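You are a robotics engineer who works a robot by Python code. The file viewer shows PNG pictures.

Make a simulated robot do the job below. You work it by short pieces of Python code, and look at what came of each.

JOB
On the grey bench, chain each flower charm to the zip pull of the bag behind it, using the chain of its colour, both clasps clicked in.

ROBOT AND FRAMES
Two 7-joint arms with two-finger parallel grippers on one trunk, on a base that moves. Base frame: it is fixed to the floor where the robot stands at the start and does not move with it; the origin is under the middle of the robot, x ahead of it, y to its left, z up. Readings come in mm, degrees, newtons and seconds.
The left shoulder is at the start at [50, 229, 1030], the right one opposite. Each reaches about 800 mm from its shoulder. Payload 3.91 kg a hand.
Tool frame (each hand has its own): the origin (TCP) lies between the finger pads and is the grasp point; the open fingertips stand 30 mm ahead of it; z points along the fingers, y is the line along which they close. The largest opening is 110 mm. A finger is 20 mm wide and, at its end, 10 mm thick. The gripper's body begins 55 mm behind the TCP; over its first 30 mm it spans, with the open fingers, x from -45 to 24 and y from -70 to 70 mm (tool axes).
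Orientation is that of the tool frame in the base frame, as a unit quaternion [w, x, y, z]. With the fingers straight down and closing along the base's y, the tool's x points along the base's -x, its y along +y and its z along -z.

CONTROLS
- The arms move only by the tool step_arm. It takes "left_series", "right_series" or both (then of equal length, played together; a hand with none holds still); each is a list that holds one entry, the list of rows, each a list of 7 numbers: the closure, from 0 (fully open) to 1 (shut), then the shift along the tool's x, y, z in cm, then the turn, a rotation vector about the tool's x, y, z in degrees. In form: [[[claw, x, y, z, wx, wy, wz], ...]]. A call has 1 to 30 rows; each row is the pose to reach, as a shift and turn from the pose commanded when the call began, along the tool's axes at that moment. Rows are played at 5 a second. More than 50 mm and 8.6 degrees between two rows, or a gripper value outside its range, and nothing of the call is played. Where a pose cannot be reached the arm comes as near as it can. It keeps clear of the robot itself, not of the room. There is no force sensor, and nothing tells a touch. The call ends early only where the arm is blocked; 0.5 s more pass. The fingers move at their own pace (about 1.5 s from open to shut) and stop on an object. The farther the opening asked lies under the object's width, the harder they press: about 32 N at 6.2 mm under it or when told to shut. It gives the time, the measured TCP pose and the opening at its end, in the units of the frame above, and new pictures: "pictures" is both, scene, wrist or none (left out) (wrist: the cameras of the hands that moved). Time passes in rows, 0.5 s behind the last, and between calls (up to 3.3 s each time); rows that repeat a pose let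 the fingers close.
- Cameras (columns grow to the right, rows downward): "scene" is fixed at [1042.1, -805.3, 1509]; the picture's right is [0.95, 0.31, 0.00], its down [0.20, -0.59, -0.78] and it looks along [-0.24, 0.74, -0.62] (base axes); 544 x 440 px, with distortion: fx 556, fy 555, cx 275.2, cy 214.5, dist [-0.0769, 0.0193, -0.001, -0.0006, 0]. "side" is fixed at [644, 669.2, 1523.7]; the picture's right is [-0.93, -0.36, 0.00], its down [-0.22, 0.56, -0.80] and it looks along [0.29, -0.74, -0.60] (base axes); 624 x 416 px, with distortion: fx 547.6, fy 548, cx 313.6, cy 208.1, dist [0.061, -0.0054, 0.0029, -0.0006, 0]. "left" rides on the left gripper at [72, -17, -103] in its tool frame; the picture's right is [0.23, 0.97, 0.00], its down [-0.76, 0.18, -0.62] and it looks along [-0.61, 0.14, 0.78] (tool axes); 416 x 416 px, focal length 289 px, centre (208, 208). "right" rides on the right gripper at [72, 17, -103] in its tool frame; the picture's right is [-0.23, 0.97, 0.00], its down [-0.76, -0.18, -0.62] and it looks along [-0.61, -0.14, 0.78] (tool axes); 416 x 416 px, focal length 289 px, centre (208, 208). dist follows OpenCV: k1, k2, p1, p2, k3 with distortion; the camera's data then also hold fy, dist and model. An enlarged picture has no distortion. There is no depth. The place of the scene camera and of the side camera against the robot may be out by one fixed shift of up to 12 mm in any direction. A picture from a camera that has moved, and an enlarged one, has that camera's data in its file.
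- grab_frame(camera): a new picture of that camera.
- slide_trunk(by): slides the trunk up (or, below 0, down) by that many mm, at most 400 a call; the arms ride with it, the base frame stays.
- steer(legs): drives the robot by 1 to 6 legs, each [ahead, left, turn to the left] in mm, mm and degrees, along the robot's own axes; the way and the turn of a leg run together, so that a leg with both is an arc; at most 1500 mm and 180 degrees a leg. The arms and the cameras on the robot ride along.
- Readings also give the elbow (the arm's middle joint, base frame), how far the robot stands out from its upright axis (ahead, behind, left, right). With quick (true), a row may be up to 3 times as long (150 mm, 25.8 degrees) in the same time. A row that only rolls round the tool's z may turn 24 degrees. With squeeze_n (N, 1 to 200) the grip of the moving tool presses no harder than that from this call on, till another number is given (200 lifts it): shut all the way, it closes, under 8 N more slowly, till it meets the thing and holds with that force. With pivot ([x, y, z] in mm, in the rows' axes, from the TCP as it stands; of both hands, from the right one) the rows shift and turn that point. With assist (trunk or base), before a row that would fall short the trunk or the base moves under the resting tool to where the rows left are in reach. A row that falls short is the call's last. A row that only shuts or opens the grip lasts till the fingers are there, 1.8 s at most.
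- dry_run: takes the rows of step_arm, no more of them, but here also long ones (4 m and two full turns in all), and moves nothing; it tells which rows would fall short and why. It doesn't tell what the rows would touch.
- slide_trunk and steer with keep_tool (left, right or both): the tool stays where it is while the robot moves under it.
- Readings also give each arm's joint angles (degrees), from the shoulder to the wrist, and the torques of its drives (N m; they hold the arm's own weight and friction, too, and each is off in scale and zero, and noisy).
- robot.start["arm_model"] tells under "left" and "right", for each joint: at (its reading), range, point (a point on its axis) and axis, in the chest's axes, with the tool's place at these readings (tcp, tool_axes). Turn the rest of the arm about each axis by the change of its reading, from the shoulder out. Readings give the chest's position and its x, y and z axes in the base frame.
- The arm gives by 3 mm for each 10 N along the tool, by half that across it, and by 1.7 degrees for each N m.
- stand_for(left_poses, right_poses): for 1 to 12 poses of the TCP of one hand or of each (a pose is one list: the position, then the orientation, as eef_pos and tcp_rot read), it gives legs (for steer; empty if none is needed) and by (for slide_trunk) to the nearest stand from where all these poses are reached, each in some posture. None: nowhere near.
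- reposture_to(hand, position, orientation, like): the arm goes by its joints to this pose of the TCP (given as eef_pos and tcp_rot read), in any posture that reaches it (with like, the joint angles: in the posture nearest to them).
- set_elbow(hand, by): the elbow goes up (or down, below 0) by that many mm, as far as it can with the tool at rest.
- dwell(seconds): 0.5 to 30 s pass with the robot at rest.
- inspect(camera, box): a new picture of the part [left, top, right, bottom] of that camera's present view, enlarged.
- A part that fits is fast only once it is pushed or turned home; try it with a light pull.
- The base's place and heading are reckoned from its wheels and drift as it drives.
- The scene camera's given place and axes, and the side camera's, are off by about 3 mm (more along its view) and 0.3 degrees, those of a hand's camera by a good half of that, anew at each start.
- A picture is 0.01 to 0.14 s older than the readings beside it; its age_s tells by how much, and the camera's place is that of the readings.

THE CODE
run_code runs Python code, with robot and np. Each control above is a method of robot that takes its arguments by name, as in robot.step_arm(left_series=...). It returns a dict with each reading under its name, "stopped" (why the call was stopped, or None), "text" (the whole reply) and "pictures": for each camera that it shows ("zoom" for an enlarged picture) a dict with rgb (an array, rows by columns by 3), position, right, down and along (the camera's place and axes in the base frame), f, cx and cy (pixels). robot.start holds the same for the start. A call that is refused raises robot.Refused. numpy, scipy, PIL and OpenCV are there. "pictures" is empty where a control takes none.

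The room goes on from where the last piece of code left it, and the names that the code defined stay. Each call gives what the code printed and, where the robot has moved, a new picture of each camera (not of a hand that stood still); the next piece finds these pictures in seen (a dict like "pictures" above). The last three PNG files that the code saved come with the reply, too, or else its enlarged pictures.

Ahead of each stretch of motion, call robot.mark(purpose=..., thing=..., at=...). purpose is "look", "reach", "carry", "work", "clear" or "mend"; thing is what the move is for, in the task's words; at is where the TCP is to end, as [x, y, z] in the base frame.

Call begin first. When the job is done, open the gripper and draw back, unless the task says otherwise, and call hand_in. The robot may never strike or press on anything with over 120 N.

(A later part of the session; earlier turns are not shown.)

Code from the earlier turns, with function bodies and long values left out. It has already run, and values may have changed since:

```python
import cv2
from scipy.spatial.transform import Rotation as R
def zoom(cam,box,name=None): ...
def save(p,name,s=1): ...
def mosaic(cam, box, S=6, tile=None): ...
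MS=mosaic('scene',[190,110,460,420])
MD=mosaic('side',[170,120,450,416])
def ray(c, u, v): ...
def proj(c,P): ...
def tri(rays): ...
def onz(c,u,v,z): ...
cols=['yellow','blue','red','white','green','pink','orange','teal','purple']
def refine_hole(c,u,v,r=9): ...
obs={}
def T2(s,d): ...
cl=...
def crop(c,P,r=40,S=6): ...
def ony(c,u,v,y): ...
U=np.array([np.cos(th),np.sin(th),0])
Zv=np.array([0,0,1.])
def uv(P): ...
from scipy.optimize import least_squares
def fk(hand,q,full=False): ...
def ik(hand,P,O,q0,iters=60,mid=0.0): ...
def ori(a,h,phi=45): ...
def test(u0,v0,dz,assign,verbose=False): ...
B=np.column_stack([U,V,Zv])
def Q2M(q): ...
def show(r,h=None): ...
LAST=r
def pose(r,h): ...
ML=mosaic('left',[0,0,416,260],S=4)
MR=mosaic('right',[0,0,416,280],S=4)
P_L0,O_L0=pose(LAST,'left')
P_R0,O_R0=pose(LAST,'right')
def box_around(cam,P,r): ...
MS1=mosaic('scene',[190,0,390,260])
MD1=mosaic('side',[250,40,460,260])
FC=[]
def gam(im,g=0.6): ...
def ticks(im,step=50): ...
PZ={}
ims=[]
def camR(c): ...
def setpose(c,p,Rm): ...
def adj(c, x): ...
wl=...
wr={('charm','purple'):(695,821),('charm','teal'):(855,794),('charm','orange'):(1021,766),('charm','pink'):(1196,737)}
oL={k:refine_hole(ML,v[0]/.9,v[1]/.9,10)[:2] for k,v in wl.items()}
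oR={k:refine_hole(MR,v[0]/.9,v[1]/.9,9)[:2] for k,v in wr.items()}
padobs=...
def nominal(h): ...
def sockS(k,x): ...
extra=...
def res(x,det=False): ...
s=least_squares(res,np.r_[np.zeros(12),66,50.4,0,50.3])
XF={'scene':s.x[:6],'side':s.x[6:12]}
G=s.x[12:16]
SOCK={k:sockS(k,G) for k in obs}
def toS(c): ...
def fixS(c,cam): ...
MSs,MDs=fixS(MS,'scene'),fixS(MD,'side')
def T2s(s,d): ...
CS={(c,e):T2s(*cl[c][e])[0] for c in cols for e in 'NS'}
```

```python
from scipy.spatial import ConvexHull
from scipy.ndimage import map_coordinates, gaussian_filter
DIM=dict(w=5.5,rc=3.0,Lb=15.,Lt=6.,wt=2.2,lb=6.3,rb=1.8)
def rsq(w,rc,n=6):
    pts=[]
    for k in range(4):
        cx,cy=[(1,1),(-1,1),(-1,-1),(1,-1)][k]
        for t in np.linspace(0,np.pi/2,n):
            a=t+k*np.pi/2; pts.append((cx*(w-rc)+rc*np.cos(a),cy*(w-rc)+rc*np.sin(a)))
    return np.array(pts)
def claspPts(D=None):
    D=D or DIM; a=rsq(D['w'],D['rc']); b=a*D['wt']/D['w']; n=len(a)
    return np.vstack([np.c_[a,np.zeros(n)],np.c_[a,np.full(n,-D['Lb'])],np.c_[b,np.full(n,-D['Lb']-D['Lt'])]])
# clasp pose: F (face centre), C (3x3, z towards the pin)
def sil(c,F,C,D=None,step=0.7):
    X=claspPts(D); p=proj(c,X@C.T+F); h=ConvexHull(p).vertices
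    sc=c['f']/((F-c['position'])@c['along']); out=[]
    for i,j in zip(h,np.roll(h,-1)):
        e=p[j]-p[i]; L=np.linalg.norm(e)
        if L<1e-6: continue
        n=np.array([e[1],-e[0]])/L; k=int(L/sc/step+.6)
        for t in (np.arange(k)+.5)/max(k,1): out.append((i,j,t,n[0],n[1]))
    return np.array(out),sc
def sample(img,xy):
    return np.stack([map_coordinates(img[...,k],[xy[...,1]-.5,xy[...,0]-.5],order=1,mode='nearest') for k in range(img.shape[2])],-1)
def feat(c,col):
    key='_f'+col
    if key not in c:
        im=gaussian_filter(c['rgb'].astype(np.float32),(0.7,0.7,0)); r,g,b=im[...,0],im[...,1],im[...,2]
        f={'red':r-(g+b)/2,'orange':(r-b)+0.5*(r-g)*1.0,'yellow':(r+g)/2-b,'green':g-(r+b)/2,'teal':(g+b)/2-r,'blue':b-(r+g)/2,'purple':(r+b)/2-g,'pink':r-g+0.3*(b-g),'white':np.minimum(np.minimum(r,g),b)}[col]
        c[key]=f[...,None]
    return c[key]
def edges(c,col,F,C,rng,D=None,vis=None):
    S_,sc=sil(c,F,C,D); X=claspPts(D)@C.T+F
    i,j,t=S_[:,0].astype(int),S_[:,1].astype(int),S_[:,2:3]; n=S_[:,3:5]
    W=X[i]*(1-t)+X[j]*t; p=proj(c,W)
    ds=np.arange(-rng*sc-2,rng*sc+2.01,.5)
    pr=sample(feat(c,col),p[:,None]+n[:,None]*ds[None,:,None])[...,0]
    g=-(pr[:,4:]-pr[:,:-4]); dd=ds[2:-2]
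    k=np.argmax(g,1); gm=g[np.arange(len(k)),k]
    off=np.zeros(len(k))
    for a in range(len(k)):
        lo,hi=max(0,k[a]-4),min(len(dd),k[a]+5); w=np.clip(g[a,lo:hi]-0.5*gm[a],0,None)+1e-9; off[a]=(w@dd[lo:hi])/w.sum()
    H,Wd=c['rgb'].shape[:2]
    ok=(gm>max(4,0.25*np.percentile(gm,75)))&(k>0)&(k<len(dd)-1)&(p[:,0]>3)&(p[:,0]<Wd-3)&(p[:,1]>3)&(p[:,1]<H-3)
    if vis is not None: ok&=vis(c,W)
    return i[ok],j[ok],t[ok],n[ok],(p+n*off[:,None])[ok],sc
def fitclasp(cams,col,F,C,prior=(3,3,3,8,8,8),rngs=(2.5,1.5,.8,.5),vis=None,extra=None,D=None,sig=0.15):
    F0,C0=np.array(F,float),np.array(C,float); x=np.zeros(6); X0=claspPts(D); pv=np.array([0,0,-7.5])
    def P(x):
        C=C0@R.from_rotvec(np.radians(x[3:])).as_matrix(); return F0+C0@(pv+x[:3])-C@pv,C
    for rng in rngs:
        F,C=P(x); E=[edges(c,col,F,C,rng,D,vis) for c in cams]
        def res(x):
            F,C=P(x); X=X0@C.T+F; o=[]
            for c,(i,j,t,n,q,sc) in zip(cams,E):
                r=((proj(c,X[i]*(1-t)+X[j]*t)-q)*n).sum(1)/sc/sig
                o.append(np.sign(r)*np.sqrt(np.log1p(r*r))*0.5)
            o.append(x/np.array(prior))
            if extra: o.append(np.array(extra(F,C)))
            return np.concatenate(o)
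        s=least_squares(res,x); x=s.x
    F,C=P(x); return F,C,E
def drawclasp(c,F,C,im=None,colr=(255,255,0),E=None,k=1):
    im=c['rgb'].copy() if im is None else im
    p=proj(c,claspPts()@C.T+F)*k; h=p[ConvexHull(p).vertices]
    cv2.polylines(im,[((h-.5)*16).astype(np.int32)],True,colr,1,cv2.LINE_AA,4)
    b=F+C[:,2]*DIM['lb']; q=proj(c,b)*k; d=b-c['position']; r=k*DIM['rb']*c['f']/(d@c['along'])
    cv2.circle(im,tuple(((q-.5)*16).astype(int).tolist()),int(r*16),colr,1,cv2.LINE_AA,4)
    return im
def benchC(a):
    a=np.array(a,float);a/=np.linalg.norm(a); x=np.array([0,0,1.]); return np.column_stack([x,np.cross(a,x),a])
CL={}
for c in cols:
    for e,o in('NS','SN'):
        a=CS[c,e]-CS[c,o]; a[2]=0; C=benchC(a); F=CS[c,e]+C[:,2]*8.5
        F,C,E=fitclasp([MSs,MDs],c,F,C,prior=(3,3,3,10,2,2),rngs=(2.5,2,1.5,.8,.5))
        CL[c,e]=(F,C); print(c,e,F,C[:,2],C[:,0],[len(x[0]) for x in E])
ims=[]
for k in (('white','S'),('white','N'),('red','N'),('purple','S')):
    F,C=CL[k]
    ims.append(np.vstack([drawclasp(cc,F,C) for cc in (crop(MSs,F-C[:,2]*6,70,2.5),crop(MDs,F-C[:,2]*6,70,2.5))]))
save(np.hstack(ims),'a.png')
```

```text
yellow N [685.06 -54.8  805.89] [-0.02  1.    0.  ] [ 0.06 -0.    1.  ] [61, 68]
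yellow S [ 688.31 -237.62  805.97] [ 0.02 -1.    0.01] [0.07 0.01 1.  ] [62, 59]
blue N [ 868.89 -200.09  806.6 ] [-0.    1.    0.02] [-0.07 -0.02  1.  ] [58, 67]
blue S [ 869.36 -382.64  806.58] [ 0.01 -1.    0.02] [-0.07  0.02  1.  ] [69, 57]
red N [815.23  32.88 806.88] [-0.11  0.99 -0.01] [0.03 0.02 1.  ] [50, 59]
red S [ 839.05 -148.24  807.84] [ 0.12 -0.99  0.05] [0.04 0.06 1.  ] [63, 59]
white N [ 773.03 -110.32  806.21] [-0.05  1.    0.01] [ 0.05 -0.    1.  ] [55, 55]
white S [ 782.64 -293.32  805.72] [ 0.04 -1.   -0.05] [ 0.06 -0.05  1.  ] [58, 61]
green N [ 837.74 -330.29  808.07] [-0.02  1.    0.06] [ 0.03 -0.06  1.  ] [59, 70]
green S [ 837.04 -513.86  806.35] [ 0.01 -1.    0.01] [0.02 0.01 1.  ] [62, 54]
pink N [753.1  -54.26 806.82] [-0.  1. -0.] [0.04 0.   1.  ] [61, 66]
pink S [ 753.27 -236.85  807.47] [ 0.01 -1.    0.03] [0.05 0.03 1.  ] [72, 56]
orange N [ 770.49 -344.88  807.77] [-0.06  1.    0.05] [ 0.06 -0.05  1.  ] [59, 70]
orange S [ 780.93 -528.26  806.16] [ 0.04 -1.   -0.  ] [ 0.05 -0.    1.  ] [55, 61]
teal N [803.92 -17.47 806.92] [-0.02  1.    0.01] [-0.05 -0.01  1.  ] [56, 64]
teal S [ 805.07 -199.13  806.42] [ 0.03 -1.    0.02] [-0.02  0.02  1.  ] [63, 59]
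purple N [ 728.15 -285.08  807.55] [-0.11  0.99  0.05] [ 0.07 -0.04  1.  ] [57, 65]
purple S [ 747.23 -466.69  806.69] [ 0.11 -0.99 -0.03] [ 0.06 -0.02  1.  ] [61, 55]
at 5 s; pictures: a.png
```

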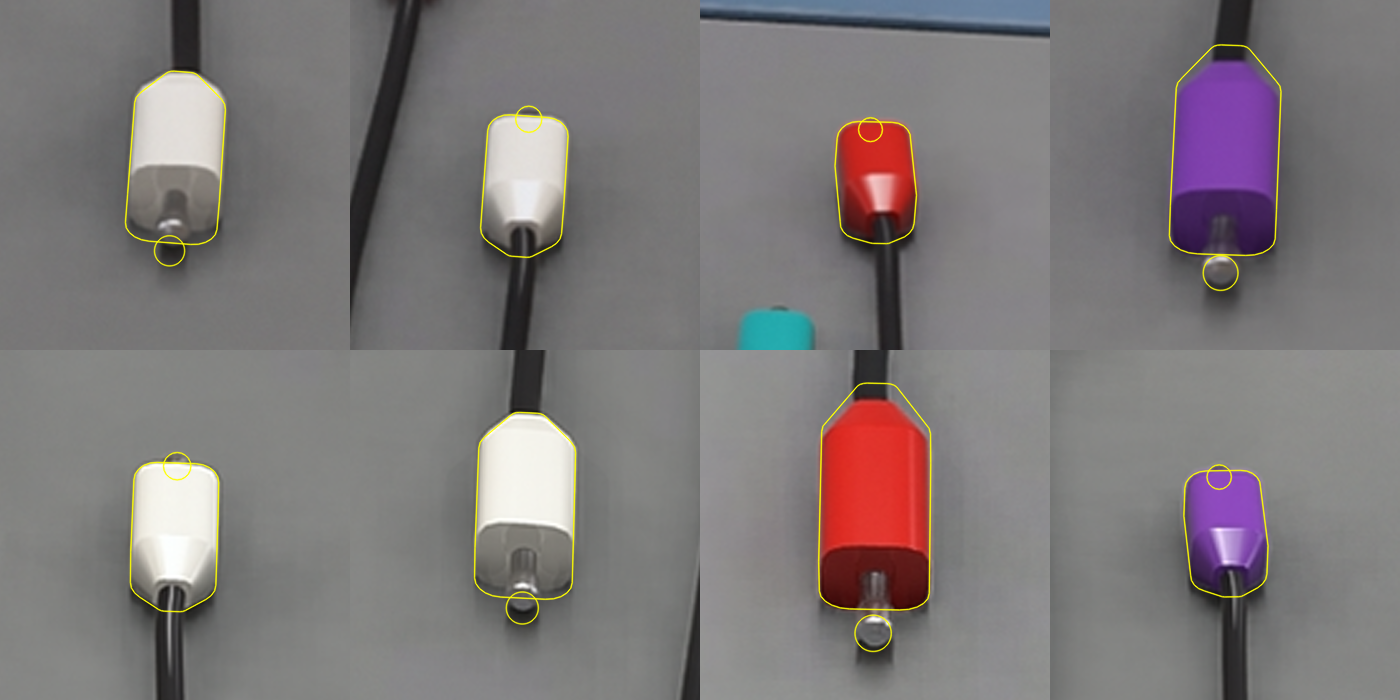

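```python
keys=[(c,e) for c in cols for e in 'NS']
def mk(p,z): 
    C=benchC([np.cos(p[2]),np.sin(p[2]),0]); return np.array([p[0],p[1],z]),C
x=np.r_[[5.4,3,14,5.3,2.2,807],np.concatenate([[CL[k][0][0],CL[k][0][1]-.5*CL[k][1][1,2],np.arctan2(CL[k][1][1,2],CL[k][1][0,2])] for k in keys])]
def Dx(x): return dict(DIM,w=x[0],rc=x[1],Lb=x[2],Lt=x[3],wt=x[4])
# hand cameras by PnP (holes only at first)
def pnp(c,o,extra=None,pr=(20,3)):
    c0=toS(c)
    def res(x):
        cc=adj(c0,x); out=[(proj(cc,SOCK[k])-v)/.4 for k,v in o.items()]
        if extra: out+=[(proj(cc,P)-q)/sg for P,q,sg in extra]
        return np.r_[np.ravel(out),x[:3]/pr[0],x[3:]/pr[1]]
    s=least_squares(res,np.zeros(6)); return adj(c0,s.x),s.x,s.fun
MLs,xl,fl=pnp(ML,oL); print(xl,fl)
ex=[(CS[k],np.array(q)/.9,3) for k,q in {('purple','N'):(1161,56),('purple','S'):(687,233),('orange','N'):(986,236),('orange','S'):(558,365),('green','N'):(1036,406),('green','S'):(636,489),('blue','S'):(959,496),('blue','N'):(1376,410),('white','S'):(1188,223),('pink','S'):(1368,89)}.items()]
MRs,xr,fr=pnp(MR,oR,ex); print(xr,fr)
inR=[('purple','N'),('purple','S'),('orange','N'),('orange','S'),('green','N'),('green','S'),('blue','S'),('blue','N'),('white','S'),('pink','S'),('teal','S')]
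x=np.r_[x,np.zeros(6)]
for rng in (1.5,1,.6,.5):
    cr=adj(MRs,x[-6:])
    EE={}
    for n_,k in enumerate(keys):
        F,C=mk(x[6+3*n_:9+3*n_],x[5])
        EE[k]=[(nm,edges(cc,k[0],F,C,rng,Dx(x))) for nm,cc in (('s',MSs),('d',MDs),('r',cr),('l',MLs)) if (nm in'sd' and not(nm=='s' and k in(('orange','S'),('green','S')))) or (nm=='r' and k in inR) or (nm=='l' and k==('red','N'))]
    def res(x):
        X0=claspPts(Dx(x)); o=[]; cams={'s':MSs,'d':MDs,'r':adj(MRs,x[-6:]),'l':MLs}
        for n_,k in enumerate(keys):
            F,C=mk(x[6+3*n_:9+3*n_],x[5]); X=X0@C.T+F
            for nm,(i,j,t,n,q,sc) in EE[k]:
                o.append(((proj(cams[nm],X[i]*(1-t)+X[j]*t)-q)*n).sum(1)/sc/.15*(0.3 if k[0]=='white' else 1))
        o.append(np.ravel([(proj(cams['r'],SOCK[k])-v)/.15 for k,v in oR.items()]))
        return np.concatenate(o)
    s=least_squares(res,x,loss='cauchy',x_scale='jac',max_nfev=25); x=s.x; print(x[:6],x[-6:],np.median(np.abs(s.fun))*.15)
DIM=Dx(x); MRs=adj(MRs,x[-6:])
for n_,k in enumerate(keys): CL[k]=mk(x[6+3*n_:9+3*n_],x[5]); print(k,CL[k][0],np.degrees(x[8+3*n_]).round(1))
ims=[]
for k in (('white','S'),('orange','N'),('green','N'),('purple','S')):
    F,C=CL[k]
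    ims.append(np.vstack([drawclasp(cc,F,C) for cc in (crop(MSs,F-C[:,2]*6,70,2.5),crop(MDs,F-C[:,2]*6,70,2.5),crop(MRs,F-C[:,2]*6,70,2.5))]))
save(np.hstack(ims),'a.png')
```

```text
[ 2.22 -1.95  0.54 -0.09  0.03 -0.22] [ 0.35 -0.21 -0.19  0.01 -0.22 -0.1  -0.55 -0.15 -0.47 -0.02  0.14  0.03  0.26  0.03  0.63  0.43  0.11 -0.1   0.03 -0.03  0.01 -0.07]
[-5.7  -2.61  2.04  0.17 -0.65 -0.14] [-0.09  0.15  0.06 -0.04 -0.19 -0.15  0.02 -0.07  0.25 -0.32  0.02 -0.    0.82  0.19  0.61  0.11  0.56  0.44 -0.13  0.67 -0.4  -0.06  0.07  0.4  -0.43  0.2
 -0.01 -0.6  -0.28 -0.13  0.1   0.06 -0.22 -0.05]
[  5.28   2.83  13.91   4.86   2.58 806.98] [ 1.49  0.44  1.71 -0.1   0.31 -0.03] 0.06871276872731524
[  5.28   2.82  13.94   4.84   2.59 806.98] [ 1.55  0.43  1.71 -0.1   0.32 -0.03] 0.06762601628432519
[  5.28   2.82  13.92   4.85   2.59 806.99] [ 1.49  0.42  1.68 -0.1   0.31 -0.03] 0.06716560498754998
[  5.28   2.83  13.92   4.85   2.58 806.99] [ 1.49  0.42  1.68 -0.1   0.31 -0.03] 0.06678659802168888
('yellow', 'N') [685.17 -55.58 806.99] 91.6
('yellow', 'S') [ 688.42 -236.94  806.99] -89.1
('blue', 'N') [ 868.89 -200.76  806.99] 90.1
('blue', 'S') [ 869.3  -381.87  806.99] -89.6
('red', 'N') [815.08  33.18 806.99] 97.6
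('red', 'S') [ 839.04 -146.83  806.99] -82.4
('white', 'N') [ 773.19 -111.17  806.99] 92.5
('white', 'S') [ 782.71 -292.05  806.99] -87.1
('green', 'N') [ 837.96 -331.69  806.99] 89.7
('green', 'S') [ 836.9  -513.25  806.99] -90.0
('pink', 'N') [753.16 -54.18 806.99] 90.0
('pink', 'S') [ 753.22 -235.49  806.99] -89.7
('orange', 'N') [ 770.56 -346.25  806.99] 93.3
('orange', 'S') [ 781.06 -527.34  806.99] -86.6
('teal', 'N') [803.96 -17.26 806.99] 90.7
('teal', 'S') [ 804.84 -198.66  806.99] -89.7
('purple', 'N') [ 728.28 -286.46  806.99] 96.0
('purple', 'S') [ 747.15 -466.81  806.99] -84.2
at 5 s; pictures: a.png
```

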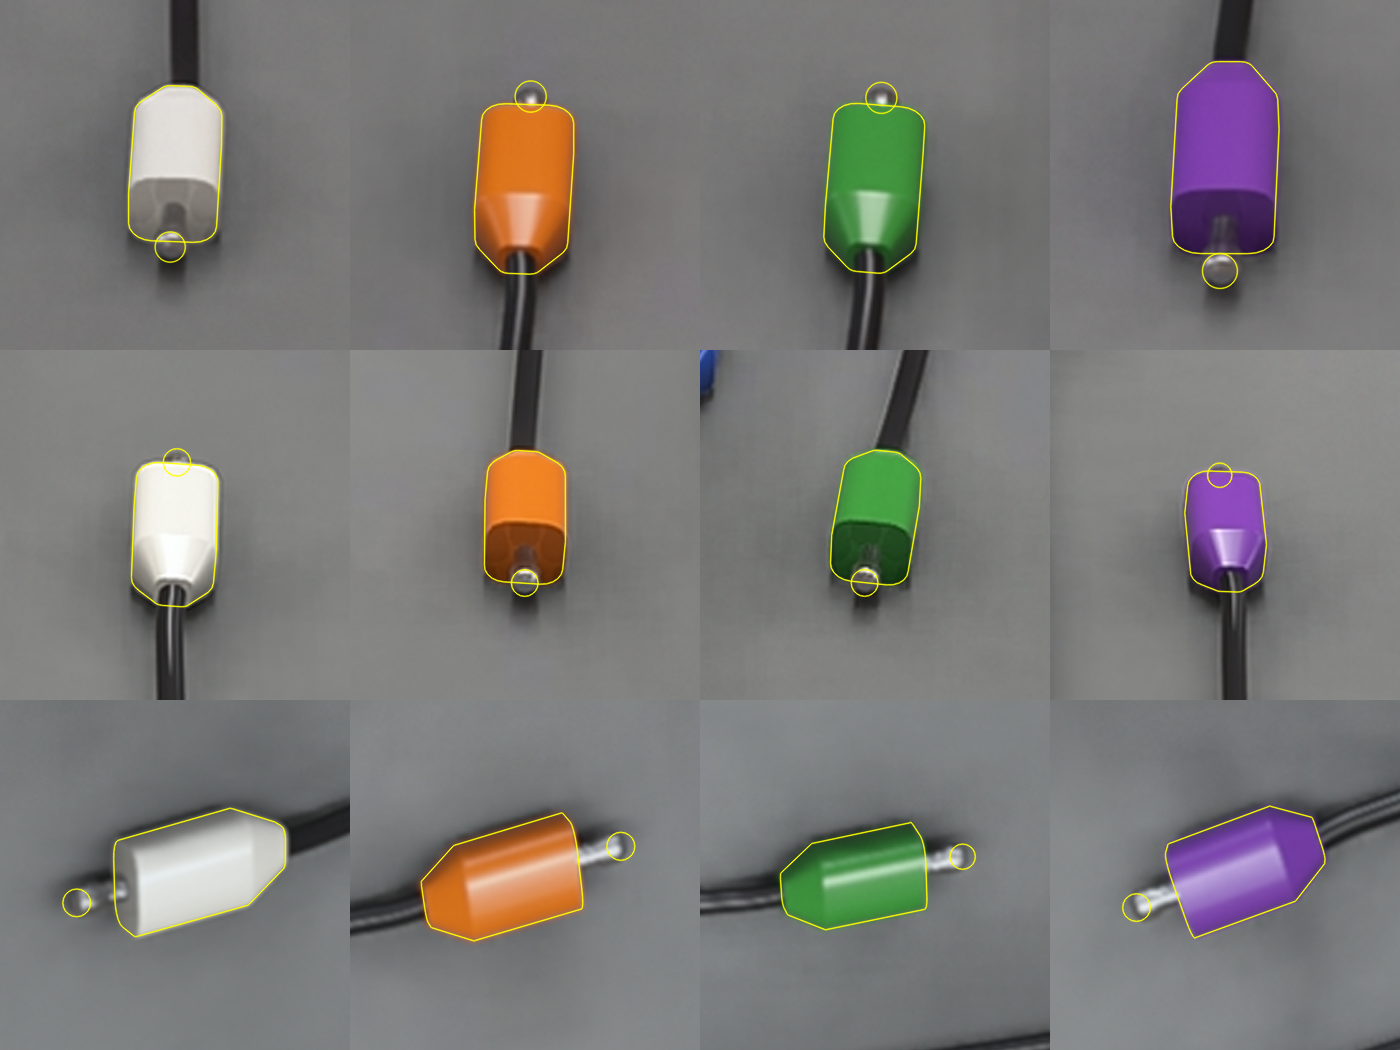

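```python
DIM.update(lb=5.6,rb=1.7); ZB=801.7
def nomR(h):
    s=-1 if h=='left' else 1
    r=np.array([-s*0.229,0.9734,0]); a=np.array([-0.607,-s*0.1428,0.7817]); r/=np.linalg.norm(r); a-=r*(a@r); a/=np.linalg.norm(a)
    return np.column_stack([r,np.cross(a,r),a])
def nomP(h): return np.array([72.4,-17. if h=='left' else 17.,-103.3])
def res(x):
    o=[]
    for n_,h in enumerate(('left','right')):
        xx=x[6*n_:6*n_+6]
        for s in(-1,1):
            c=adj(setpose(PZ[h,s],nomP(h),nomR(h)),xx)
            for X,q in zip((1,-1),padobs[h,s]):
                o+=list((proj(c,[X*x[12],s*x[13],x[14]])*1.5-q)/2.5)
        o+=list(xx[:3]/1.2)+list(xx[3:]/.12)
    o+=[(x[12]-10)/.5,(x[13]-55.3)/.5,(x[14]-30)/.3]
    return np.array(o)
s=least_squares(res,np.r_[np.zeros(12),10,55.3,30]); print(s.x,s.fun)
MOUNT={}
for n_,h in enumerate(('left','right')):
    xx=s.x[6*n_:6*n_+6]; MOUNT[h]=(nomP(h)+xx[:3],R.from_rotvec(np.radians(xx[3:])).as_matrix()@nomR(h))
def tool_from_cam(h,c,mount=None):
    p,Rm=mount or MOUNT[h]; O=camR(c)@Rm.T; return c['position']-O@p,O
def fkread(r,h):
    P,O=fk(h,r[h+'_joint angles']); Cx=np.array(r['chest axes']).T; u,s_,vt=np.linalg.svd(Cx); Cx=u@vt
    return np.array(r['chest position'])+Cx@P,Cx@O
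for h,Ms,M in(('left',MLs,ML),('right',MRs,MR)):
    P,O=tool_from_cam(h,Ms); print(h,'vision',P)
    for nm,(P2,O2) in (('read',pose(LAST,h)),('cam',tool_from_cam(h,M,(nomP(h),nomR(h)))),('fk',fkread(LAST,h))):
        print('  ',nm,B.T@P2,P-B.T@P2,np.degrees(R.from_matrix(O@(B.T@O2).T).as_rotvec()))
```

```text
[-0.78 -1.2   3.27  0.03  0.03  0.05  2.26 -0.08 -1.48  0.03  0.04 -0.02  9.74 55.63 29.89] [ 0.1   0.32  0.21 -0.5  -0.21 -0.19 -0.27  0.2  -0.65 -1.    2.73  0.24  0.22  0.39 -0.63 -0.02  0.36  0.16  0.15 -0.13  0.06 -0.06  1.88 -0.07 -1.24  0.21
  0.3  -0.16 -0.51  0.67 -0.37]
left vision [ 870.44   -9.51 1168.06]
   read [ 869.22   -7.99 1164.9 ] [ 1.22 -1.51  3.16] [-0.1   0.02 -0.14]
   cam [ 868.95   -8.43 1164.26] [ 1.49 -1.08  3.8 ] [-0.06 -0.   -0.17]
   fk [ 869.5    -7.32 1163.54] [ 0.94 -2.18  4.52] [-0.04 -0.01 -0.25]
right vision [ 738.35 -434.09 1109.72]
   read [ 740.47 -432.23 1106.6 ] [-2.12 -1.85  3.12] [-0.02 -0.41 -0.31]
   cam [ 739.67 -431.94 1107.02] [-1.32 -2.14  2.7 ] [ 0.1  -0.38 -0.19]
   fk [ 740.27 -431.48 1105.65] [-1.91 -2.6   4.07] [-0.01 -0.3  -0.26]
at 5 s; pictures: none, as the robot has not moved
```

```python
from scipy.interpolate import PchipInterpolator, CubicSpline
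from scipy.spatial.transform import RotationSpline, Slerp
RS=R.from_euler('z',-0.28,degrees=True).as_matrix()@B.T
c0=np.array([805,-220,1130.]); tS=c0+np.array([-0.3,-1.9,3.4])-RS@(B@c0)
def r2S(P,O=None): return (RS@P+tS) if O is None else (RS@P+tS,RS@O)
def S2r(P): return RS.T@(np.asarray(P,float)-tS)
def meanpose(ps):
    return np.mean([p for p,o in ps],0),R.from_matrix(np.array([o for p,o in ps])).mean().as_matrix()
def measured(r,h,cam=None):
    ps=[pose(r,h),fkread(r,h)]
    if cam is not None: ps.append(tool_from_cam(h,cam,(nomP(h),nomR(h))))
    return r2S(*meanpose(ps))
CMD={'left':measured(LAST,'left',ML),'right':measured(LAST,'right',MR)}; CLAW={'left':0.,'right':0.}
def claw(w): return float(np.clip(1-w/110.,0,1))
def dist(P0,O0,P1,O1,dl,da): return max(np.linalg.norm(P1-P0)/dl,np.degrees(R.from_matrix(O1@O0.T).magnitude())/da)
def path(h,wps,dl=44,da=8.0,start=None,ease=2.0,nmin=1):
    # smooth path through waypoints [(P,O)], returns poses, one per row
    wps=[start or CMD[h]]+[(np.array(p,float),o) for p,o in wps]
    t=np.r_[0,np.cumsum([max(1e-3,dist(*wps[i],*wps[i+1],dl,da)) for i in range(len(wps)-1)])]
    pi=PchipInterpolator(t,np.array([p for p,o in wps])); Rs=R.from_matrix(np.array([o for p,o in wps]))
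    ri=RotationSpline(t,Rs) if len(wps)>2 else Slerp(t,Rs)
    tt=np.linspace(0,t[-1],400); Pp=pi(tt); Oo=ri(tt)
    d=np.maximum(np.linalg.norm(np.diff(Pp,axis=0),axis=1)/dl,np.degrees((Oo[1:]*Oo[:-1].inv()).magnitude())/da)
    s=np.r_[0,np.cumsum(d+1e-9)]; L=s[-1]
    for n in range(nmin,200):
        k=np.arange(n)+.5; v=np.minimum(1,np.minimum(k,n-k)/ease)
        if v.sum()>=L: break
    ss=np.cumsum(v)/v.sum()*L; tq=np.clip(np.interp(ss,s,tt),0,t[-1]); tq[-1]=t[-1]
    return [(pi(x),ri([x]).as_matrix()[0]) for x in tq]
def rows(h,poses,claws,base=None):
    P0,O0=base or CMD[h]
    if np.isscalar(claws): claws=[claws]*len(poses)
    return [[float(c)]+[float(x) for x in O0.T@(P-P0)/10]+[float(x) for x in np.degrees(R.from_matrix(O0.T@O).as_rotvec())] for (P,O),c in zip(poses,claws)]
LOG=[]
def run(h,poses,claws=None,pictures='none',**kw):
    global LAST
    if claws is None: claws=CLAW[h]
    if np.isscalar(claws): claws=[claws]*len(poses)
    assert len(poses)<=30,len(poses)
    a={h+'_series':[rows(h,poses,claws)]}
    if pictures!='none': a['pictures']=pictures
    r=robot.step_arm(**a,**kw); LAST=r
    CMD[h]=poses[-1]; CLAW[h]=claws[-1]
    P,O=measured(r,h); e=P-CMD[h][0]; er=np.degrees(R.from_matrix(O@CMD[h][1].T).as_rotvec())
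    LOG.append((h,CMD[h],r))
    print(f"[{h} {len(poses)} rows t={r['time_s']}] stop={r['stopped']} err={e} rot={er} w={r[h+'_width']} q={r[h+'_joint angles']} elbow={r2S(np.array(r[h+'_elbow'])).round()}")
    if r['stopped']: print(r['text']); raise RuntimeError('stopped')
    return r
def dry(h,poses,claws=None):
    r=robot.dry_run(**{h+'_series':[rows(h,poses,CLAW[h] if claws is None else claws)]}); print(len(poses),r['text'][:600]); return r
def mark(purpose,thing,P): robot.mark(purpose=purpose,thing=thing,at=[float(x) for x in S2r(P).round(1)])
CORNER=np.array([-10,0,30.])
def grasp_pose(F,a,hdir,phi=45,s0=-10.,h0=-4.0):
    a=np.array(a,float)/np.linalg.norm(a); hd=np.array(hdir,float); hd=hd-a*(hd@a); hd/=np.linalg.norm(hd)
    O=ori(a,hd,phi); return F+a*s0+hd*h0-O@CORNER,O
F,C=CL['white','S']; Pg,Og=grasp_pose(F,C[:,2],Zv); print(Pg)
ps=path('left',[(Pg+[0,0,22],Og)])
dry('left',ps)
```

```text
[ 781.49 -267.94  831.27]
15 every row is in reach
at 5 s; pictures: scene, side
```

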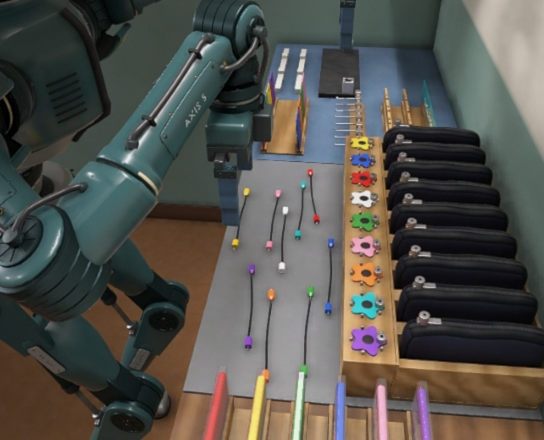

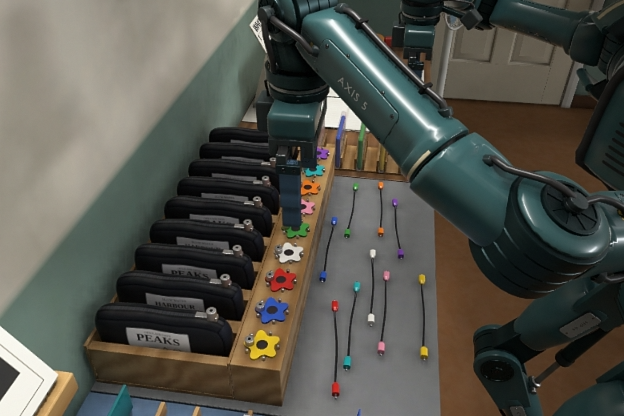

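```python
def boxpts(x,y,z,n=(3,7,3)):
    return np.array(np.meshgrid(np.linspace(*x,n[0]),np.linspace(*y,n[1]),np.linspace(*z,n[2]))).reshape(3,-1).T
def handpts(h,w):
    s=-1 if h=='left' else 1; yb=max(57,w/2+16)
    d={'body':boxpts((-24,24),(-yb,yb),(-103,-55),(5,9,5)),'bulge':boxpts((-45,-24),(-20,20),(-105,-55)),
       'cam':boxpts((58,104),(s*17-20,s*17+20),(-138,-92)),
       'wrist':np.array([[r*np.cos(t),r*np.sin(t),z] for z,r in((-105,44),(-135,47),(-165,60),(-190,65),(-220,55)) for t in np.arange(12)*np.pi/6])}
    d['fing']=np.vstack([boxpts((-10,10),(sg*w/2,sg*(w/2+10)),(5,30),(3,2,4)) for sg in(1,-1)]+[boxpts((-11,11),(sg*w/2,sg*(w/2+15)),(-55,5),(3,2,5)) for sg in(1,-1)])
    return d
OBST={'bench':([666,-1500,700],[1300,900,ZB]),'shelf':([890,-538,700],[975,61.5,886.5]),'charms':([900,-530,700],[952,55,896]),'bags':([972,-525,700],[1200,50,940]),'pulls':([983,-512,700],[1015,36,951]),'holder':([705,-760,700],[1030,-565,905]),'rack':([690,98,700],[800,450,930]),'hooks':([840,95,700],[1100,450,880])}
def clearance(h,poses,w,top=3):
    d=handpts(h,w); out={}
    for n_,(P,O) in enumerate(poses):
        for k,X in d.items():
            W=X@O.T+P
            for o,(lo,hi) in OBST.items():
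                q=np.maximum(np.array(lo)-W,W-np.array(hi)); sd=np.linalg.norm(np.maximum(q,0),axis=1)+np.minimum(q.max(1),0)
                m=sd.min()
                if m<out.get((k,o),(1e9,))[0]: out[k,o]=(round(float(m),1),n_)
    return sorted([(v,k) for k,v in out.items()])[:top]
print(clearance('left',ps,24))
def camS(h,z,PO=None):
    # hand camera picture -> bench frame, using the commanded pose and the calibrated mount
    P,O=PO or CMD[h]; p,Rm=MOUNT[h]; return setpose(z,P+O@p,O@Rm)
def wzoom(h,X,r=35,PO=None):
    c=camS(h,robot.start['pictures'][h],PO); u,v=proj(c,X); u=np.clip(u,r,416-r); v=np.clip(v,r,416-r)
    return camS(h,zoom(h,[u-r,v-r,u+r,v+r]),PO)
FIX={cam:fixS(robot.start['pictures'][cam],cam) for cam in('scene','side')}
def fzoom(cam,X,S=6):
    c=FIX[cam]; H,W=c['rgb'].shape[:2]; u,v=proj(c,X)
    xn,yn=(u-c['cx'])/c['f'],(v-c['cy'])/c['f']; k=1+c['dist'][0]*(xn*xn+yn*yn); u,v=c['cx']+xn*k*c['f'],c['cy']+yn*k*c['f']
    rw,rh=W/S/2,H/S/2; u=np.clip(u,rw,W-rw-1); v=np.clip(v,rh,H-rh-1)
    return fixS(zoom(cam,[u-rw,v-rh,u+rw+1,v+rh+1]),cam)
def drawfing(c,P,O,w,im,k=1,colr=(0,255,255)):
    for s in(1,-1):
        X=np.array([[10,s*w/2,10],[10,s*w/2,30],[-10,s*w/2,30],[-10,s*w/2,10]])@O.T+P
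        cv2.polylines(im,[((proj(c,X)*k-.5)*16).astype(np.int32)],False,colr,1,cv2.LINE_AA,4)
    return im
def view(c,X,mm=25,size=500):
    sc=c['f']/((np.asarray(X)-c['position'])@c['along']); r=mm*sc; d=crop({k:v for k,v in c.items() if k[0]!='_'},X,r,size/(2*r)+1e-6); d['rgb']=d['rgb'][:size,:size]; return d
mark('reach','white chain',Pg)
n=len(ps); r=run('left',ps,list(np.minimum(1,(np.arange(n)+1)/(n-5))*claw(24)))
cw=wzoom('left',F+[0,5,8],50); cs=fzoom('scene',F); cd=fzoom('side',F)
ims=[]
for c in(cw,cs,cd):
    v=view(c,F+[0,5,10],30); ims.append(drawfing(v,*CMD['left'],r['left_width'],drawclasp(v,F,C)))
save(np.hstack(ims),'a.png')
```

```text
[((23.3, 14), ('fing', 'bench')), ((46.0, 12), ('body', 'shelf')), ((53.0, 12), ('body', 'charms'))]
[left 15 rows t=8.2] stop=None err=[-0.23  0.31  1.29] rot=[0.1  0.04 0.02] w=23.6 q=[64.1, 28.2, -88.7, 91.8, 91.2, -39.9, 144.6] elbow=[ 633.  124. 1046.]
at 8 s; pictures: scene, left, side, a.png
```

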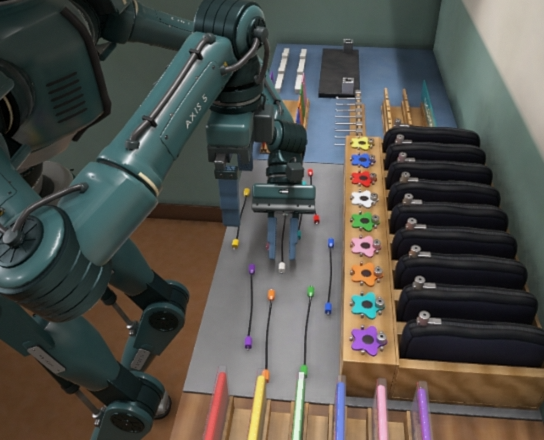

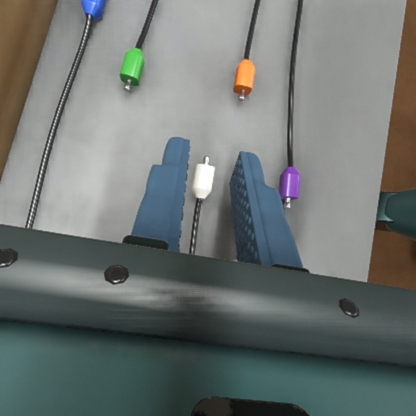

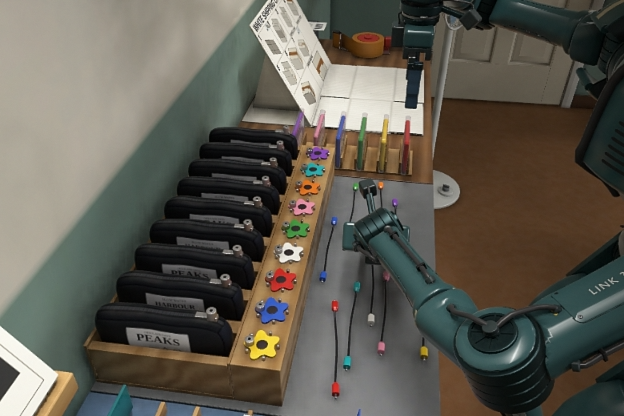

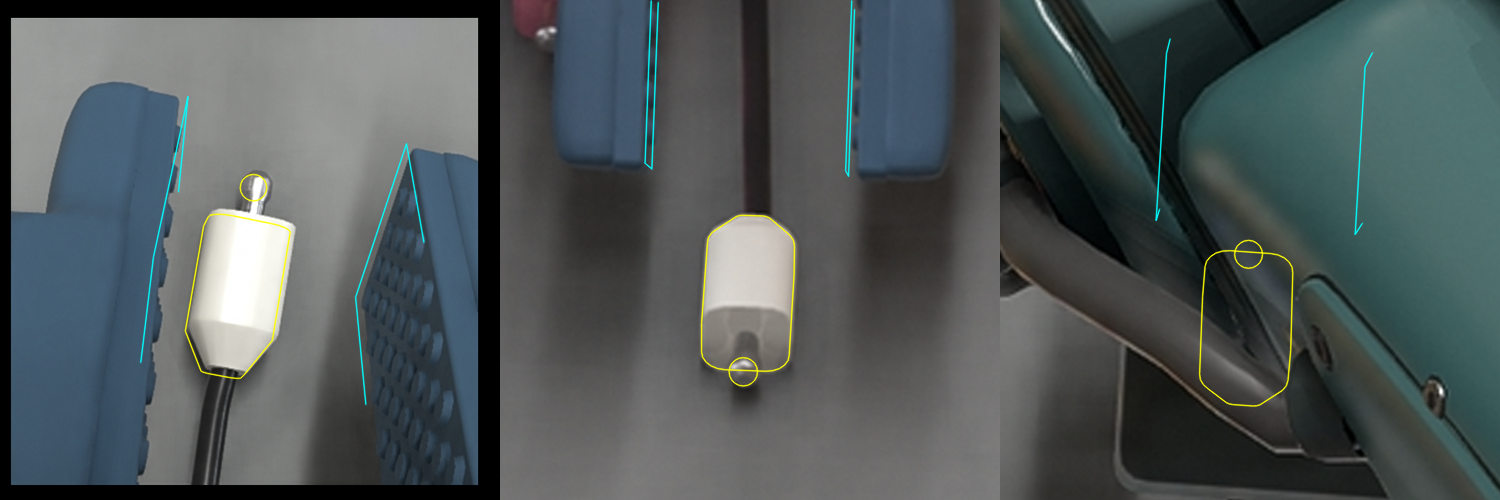

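```python
def hand_from_clasps(h,ks,pr=(2,0.15)):
    P,O=CMD[h]; cams={}
    for k in ks:
        F,C=CL[k]; u,v=proj(camS(h,robot.start['pictures'][h]),F-C[:,2]*8)
        if 15<u<401 and 15<v<401: cams[k]=wzoom(h,F-C[:,2]*8,35)
    x=np.zeros(6)
    def PO(x): return P+x[:3],R.from_rotvec(np.radians(x[3:])).as_matrix()@O
    for rng in(2.5,1.5,.7,.5):
        E={k:edges(camS(h,c,PO(x)),k[0],*CL[k],rng) for k,c in cams.items()}
        def res(x):
            o=[]
            for k,c in cams.items():
                i,j,t,n,q,sc=E[k]; X=claspPts()@CL[k][1].T+CL[k][0]
                r=((proj(camS(h,c,PO(x)),X[i]*(1-t)+X[j]*t)-q)*n).sum(1)/sc/.2; o.append(np.sign(r)*np.sqrt(np.log1p(r*r))*.4)
            return np.concatenate(o+[x[:3]/pr[0],x[3:]/pr[1]])
        x=least_squares(res,x).x
    return x
print(hand_from_clasps('left',[('white','S'),('green','N'),('orange','N'),('purple','N')]))
```

```text
[ 0.42  0.79 -0.08  0.02  0.04  0.11]
at 8 s; pictures: 151_zoom.png, 152_zoom.png, 153_zoom.png
```

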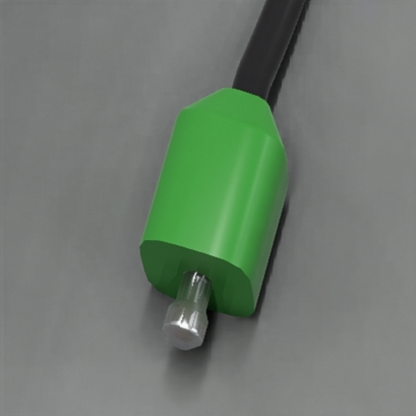

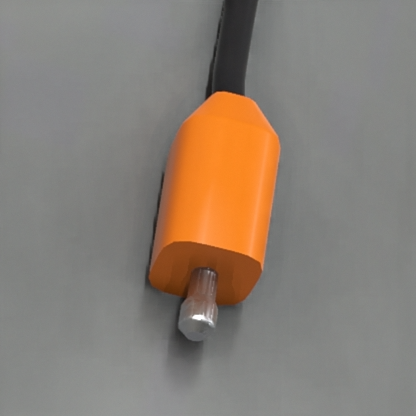

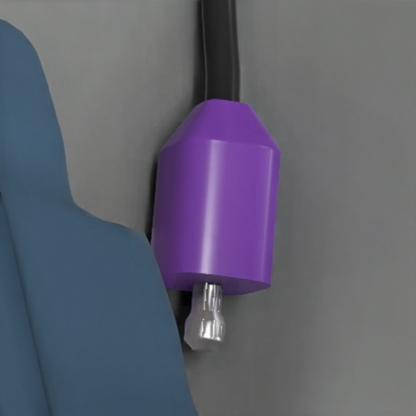

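```python
def resync(h,dP):
    CMD[h]=(CMD[h][0]+np.array(dP),CMD[h][1])
resync('left',[0.4,0.7,0.1])
ps=path('left',[(Pg,Og)],dl=12)
r=run('left',ps+[ps[-1]]*2,[CLAW['left']]*(len(ps)+1)+[1.0])
def finger_vis(h,w):
    P,O=CMD[h]
    boxes=[(np.array([-10.4,w/2-.3,-55]),np.array([10.4,w/2+11.5,30.4])),(np.array([-10.4,-w/2-11.5,-55]),np.array([10.4,-w/2+.3,30.4])),
           (np.array([-11.4,w/2-.3,-55]),np.array([11.4,w/2+16,6])),(np.array([-11.4,-w/2-16,-55]),np.array([11.4,-w/2+.3,6])),
           (np.array([-24,-58,-103]),np.array([24,58,-55])),(np.array([-45,-20,-105]),np.array([-24,20,-55]))]
    def vis(c,W):
        o=O.T@(c['position']-P); X=(W-P)@O; d=o-X; ok=np.ones(len(W),bool)
        for lo,hi in boxes:
            with np.errstate(divide='ignore',invalid='ignore'):
                t1=(lo-X)/d; t2=(hi-X)/d
            tn=np.minimum(t1,t2).max(1); tf=np.maximum(t1,t2).min(1)
            ok&=~((tn<tf)&(tf>0)&(tn<1))
        return ok
    return vis
cw=wzoom('left',F+[0,5,0],35); cs=fzoom('scene',F)
ims=[]
for c in(cw,cs):
    v=view(c,F+[0,5,0],17,700); ims.append(drawfing(v,*CMD['left'],r['left_width'],drawclasp(v,F,C)))
save(np.hstack(ims),'a.png')
```

```text
[left 6 rows t=10.0] stop=None err=[-0.51 -0.25  0.44] rot=[ 0.01 -0.12 -0.06] w=9.6 q=[61.6, 27.1, -88.9, 89.0, 91.1, -38.6, 141.6] elbow=[ 625.  119. 1036.]
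at 10 s; pictures: scene, left, side, a.png
```

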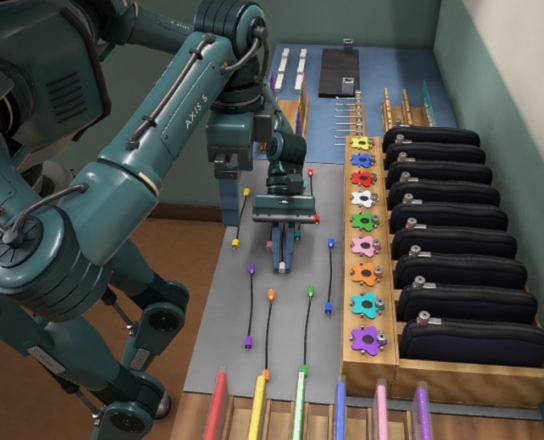

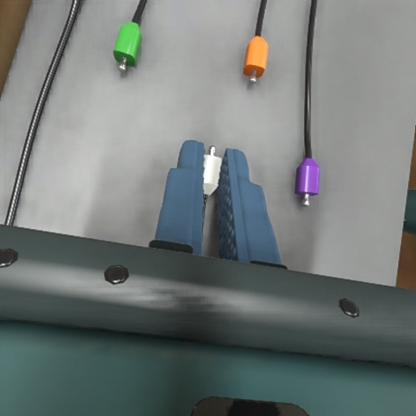

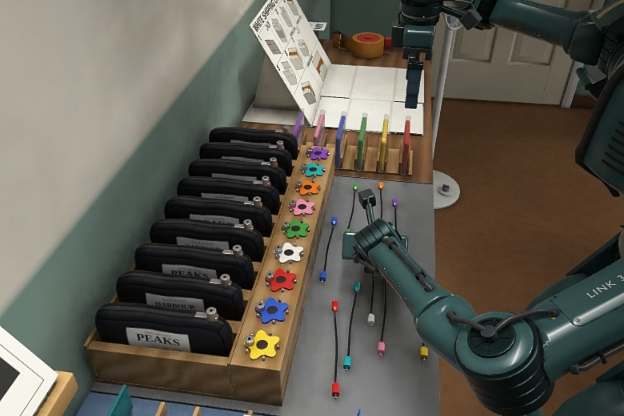

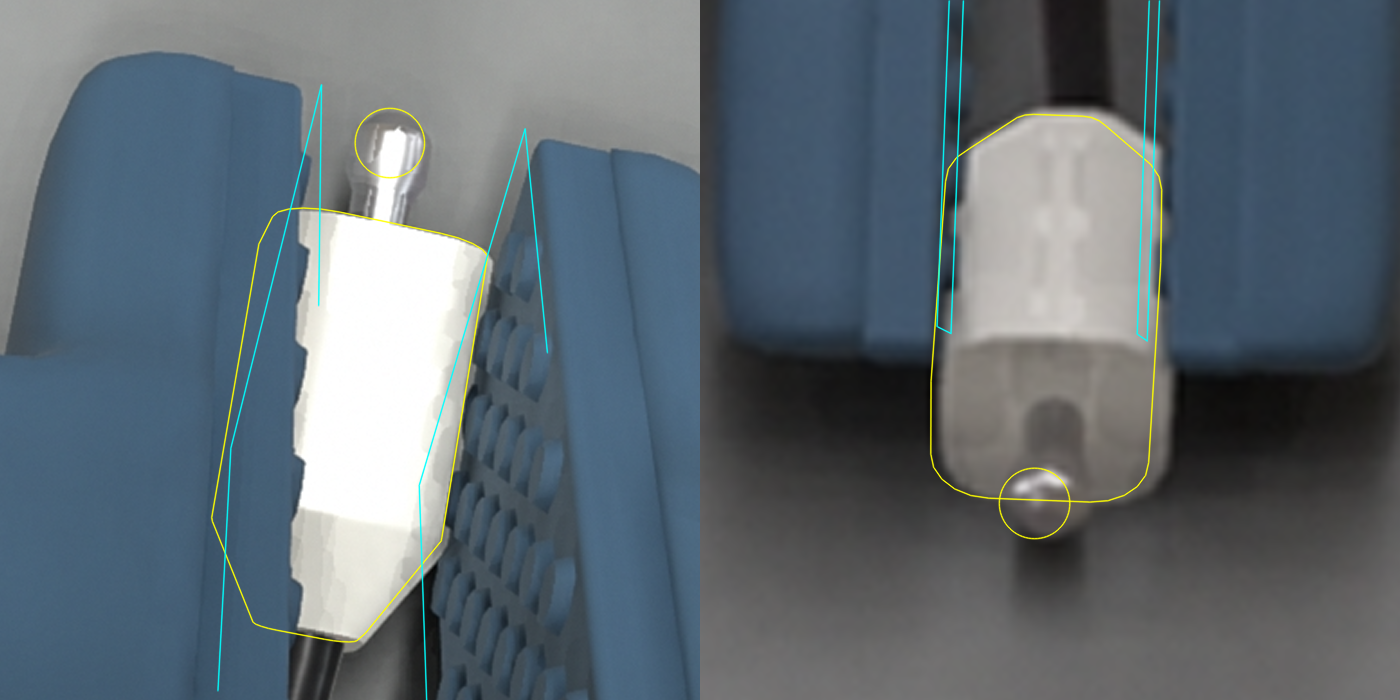

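```python
HELD={}
def sethold(h,F,C):
    P,O=CMD[h]; HELD[h]=(O.T@(F-P),O.T@C)
def held(h,PO=None):
    P,O=PO or CMD[h]; return P+O@HELD[h][0],O@HELD[h][1]
def hold_pose(h,F,a,hd):
    # tool pose that puts the held clasp's face at F, pin along a, hand on side hd
    Fh,Ch=HELD[h]; ah=Ch[:,2]; hh=np.array([0,0,-1.]); hh=hh-ah*(hh@ah); hh/=np.linalg.norm(hh)
    a=np.array(a,float)/np.linalg.norm(a); hd=np.array(hd,float); hd=hd-a*(hd@a); hd/=np.linalg.norm(hd)
    O=np.column_stack([a,hd,np.cross(a,hd)])@np.column_stack([ah,hh,np.cross(ah,hh)]).T
    return np.array(F,float)-O@Fh,O
def rear(az,el):  # pin direction for a rear direction of azimuth az (deg from +u) and elevation el
    az,el=np.radians([az,el]); return -np.array([np.cos(el)*np.cos(az),np.cos(el)*np.sin(az),np.sin(el)])
sethold('left',F,C); print(HELD['left'][0],HELD['left'][1][:,2])
sk=SOCK['charm','white']; print(sk)
w1=(Pg+[0,4,25],Og)
w2=hold_pose('left',[825,sk[1]-10,965],rear(120,62),[-1,0,0])
ps=path('left',[w1,w2]); print(clearance('left',ps,10)); dry('left',ps)
mark('carry','white chain to the white charm',hold_pose('left',sk,[0,0,-1],[-1,0,0])[0])
r=run('left',ps)
def wide(X,mm=110,size=700,cams=('scene','side'),name='a.png',S=2.2):
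    ims=[view(fzoom(c,X,S),X,mm,size)['rgb'] for c in cams]; save(np.hstack(ims),name)
wide([830,-150,900])
```

```text
[-0.1   0.   34.24] [0.71 0.   0.71]
[ 942.   -171.77  900.5 ]
[((11.6, 0), ('fing', 'bench')), ((47.0, 0), ('bulge', 'bench')), ((53.2, 0), ('body', 'shelf'))]
18 every row is in reach
[left 18 rows t=14.1] stop=None err=[ 0.24 -2.12  0.22] rot=[0.   0.18 0.24] w=9.6 q=[94.3, 31.4, -116.6, 128.2, 12.4, -74.8, 134.7] elbow=[ 652.  143. 1184.]
at 14 s; pictures: scene, left, side, a.png
```

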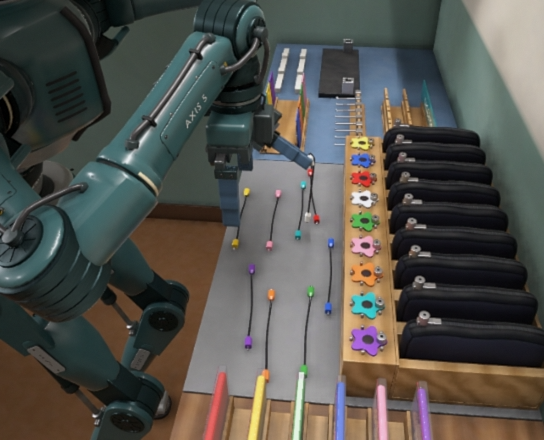

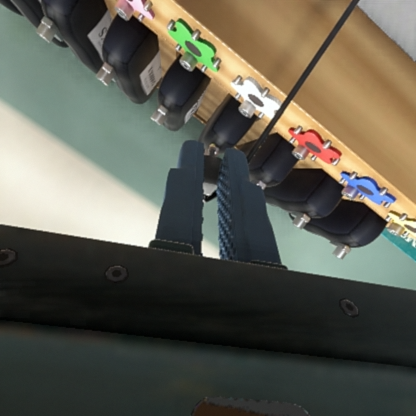

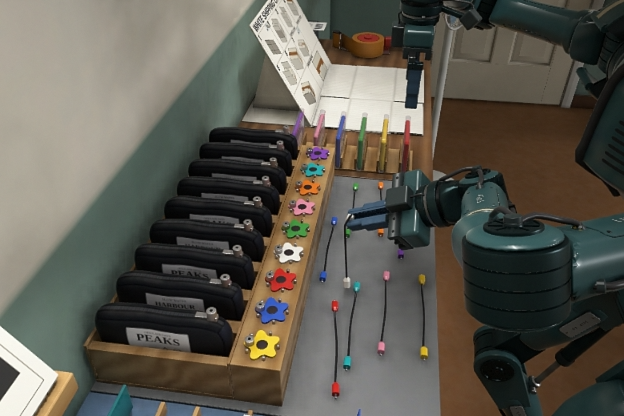

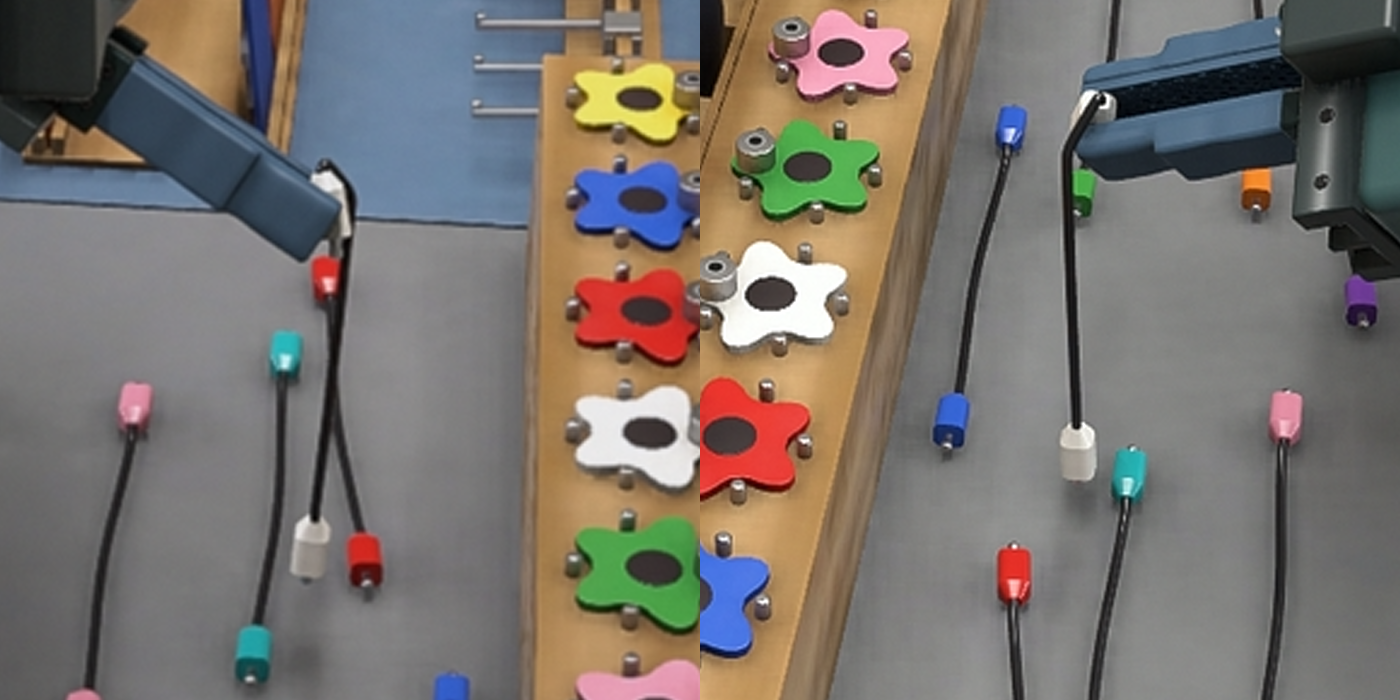

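```python
va=view(fzoom('scene',[830,-150,900],2.2),[830,-150,900],110,700); vb=view(fzoom('side',[830,-150,900],2.2),[830,-150,900],110,700)
def T(a,b,pa,pb):
    P,e=tri([ray(a,*pa),ray(b,*pb)]); return P,np.linalg.norm(e[0]).round(2)
print('free clasp',T(va,vb,(310,548),(378,453)),'rear',T(va,vb,(315,517),(377,425)))
Fh,Ch=held('left'); print('held face',Fh,'rear',Fh-18.8*Ch[:,2])
X=Fh-22*Ch[:,2]
a=view(fzoom('scene',X),X,35,500); b=view(fzoom('side',X),X,35,500); c=view(wzoom('left',X,75),X,35,500)
save(np.hstack([drawclasp(k,Fh,Ch,gam(k['rgb'],.7)) for k in(a,b,c)]),'a.png')
```

```text
free clasp (array([ 820.98, -170.57,  835.81]), np.float64(0.1)) rear (array([ 821.95, -170.58,  848.62]), np.float64(0.08))
held face [ 825.   -181.77  965.  ] rear [ 820.59 -174.13  981.6 ]
at 17 s; pictures: a.png
```

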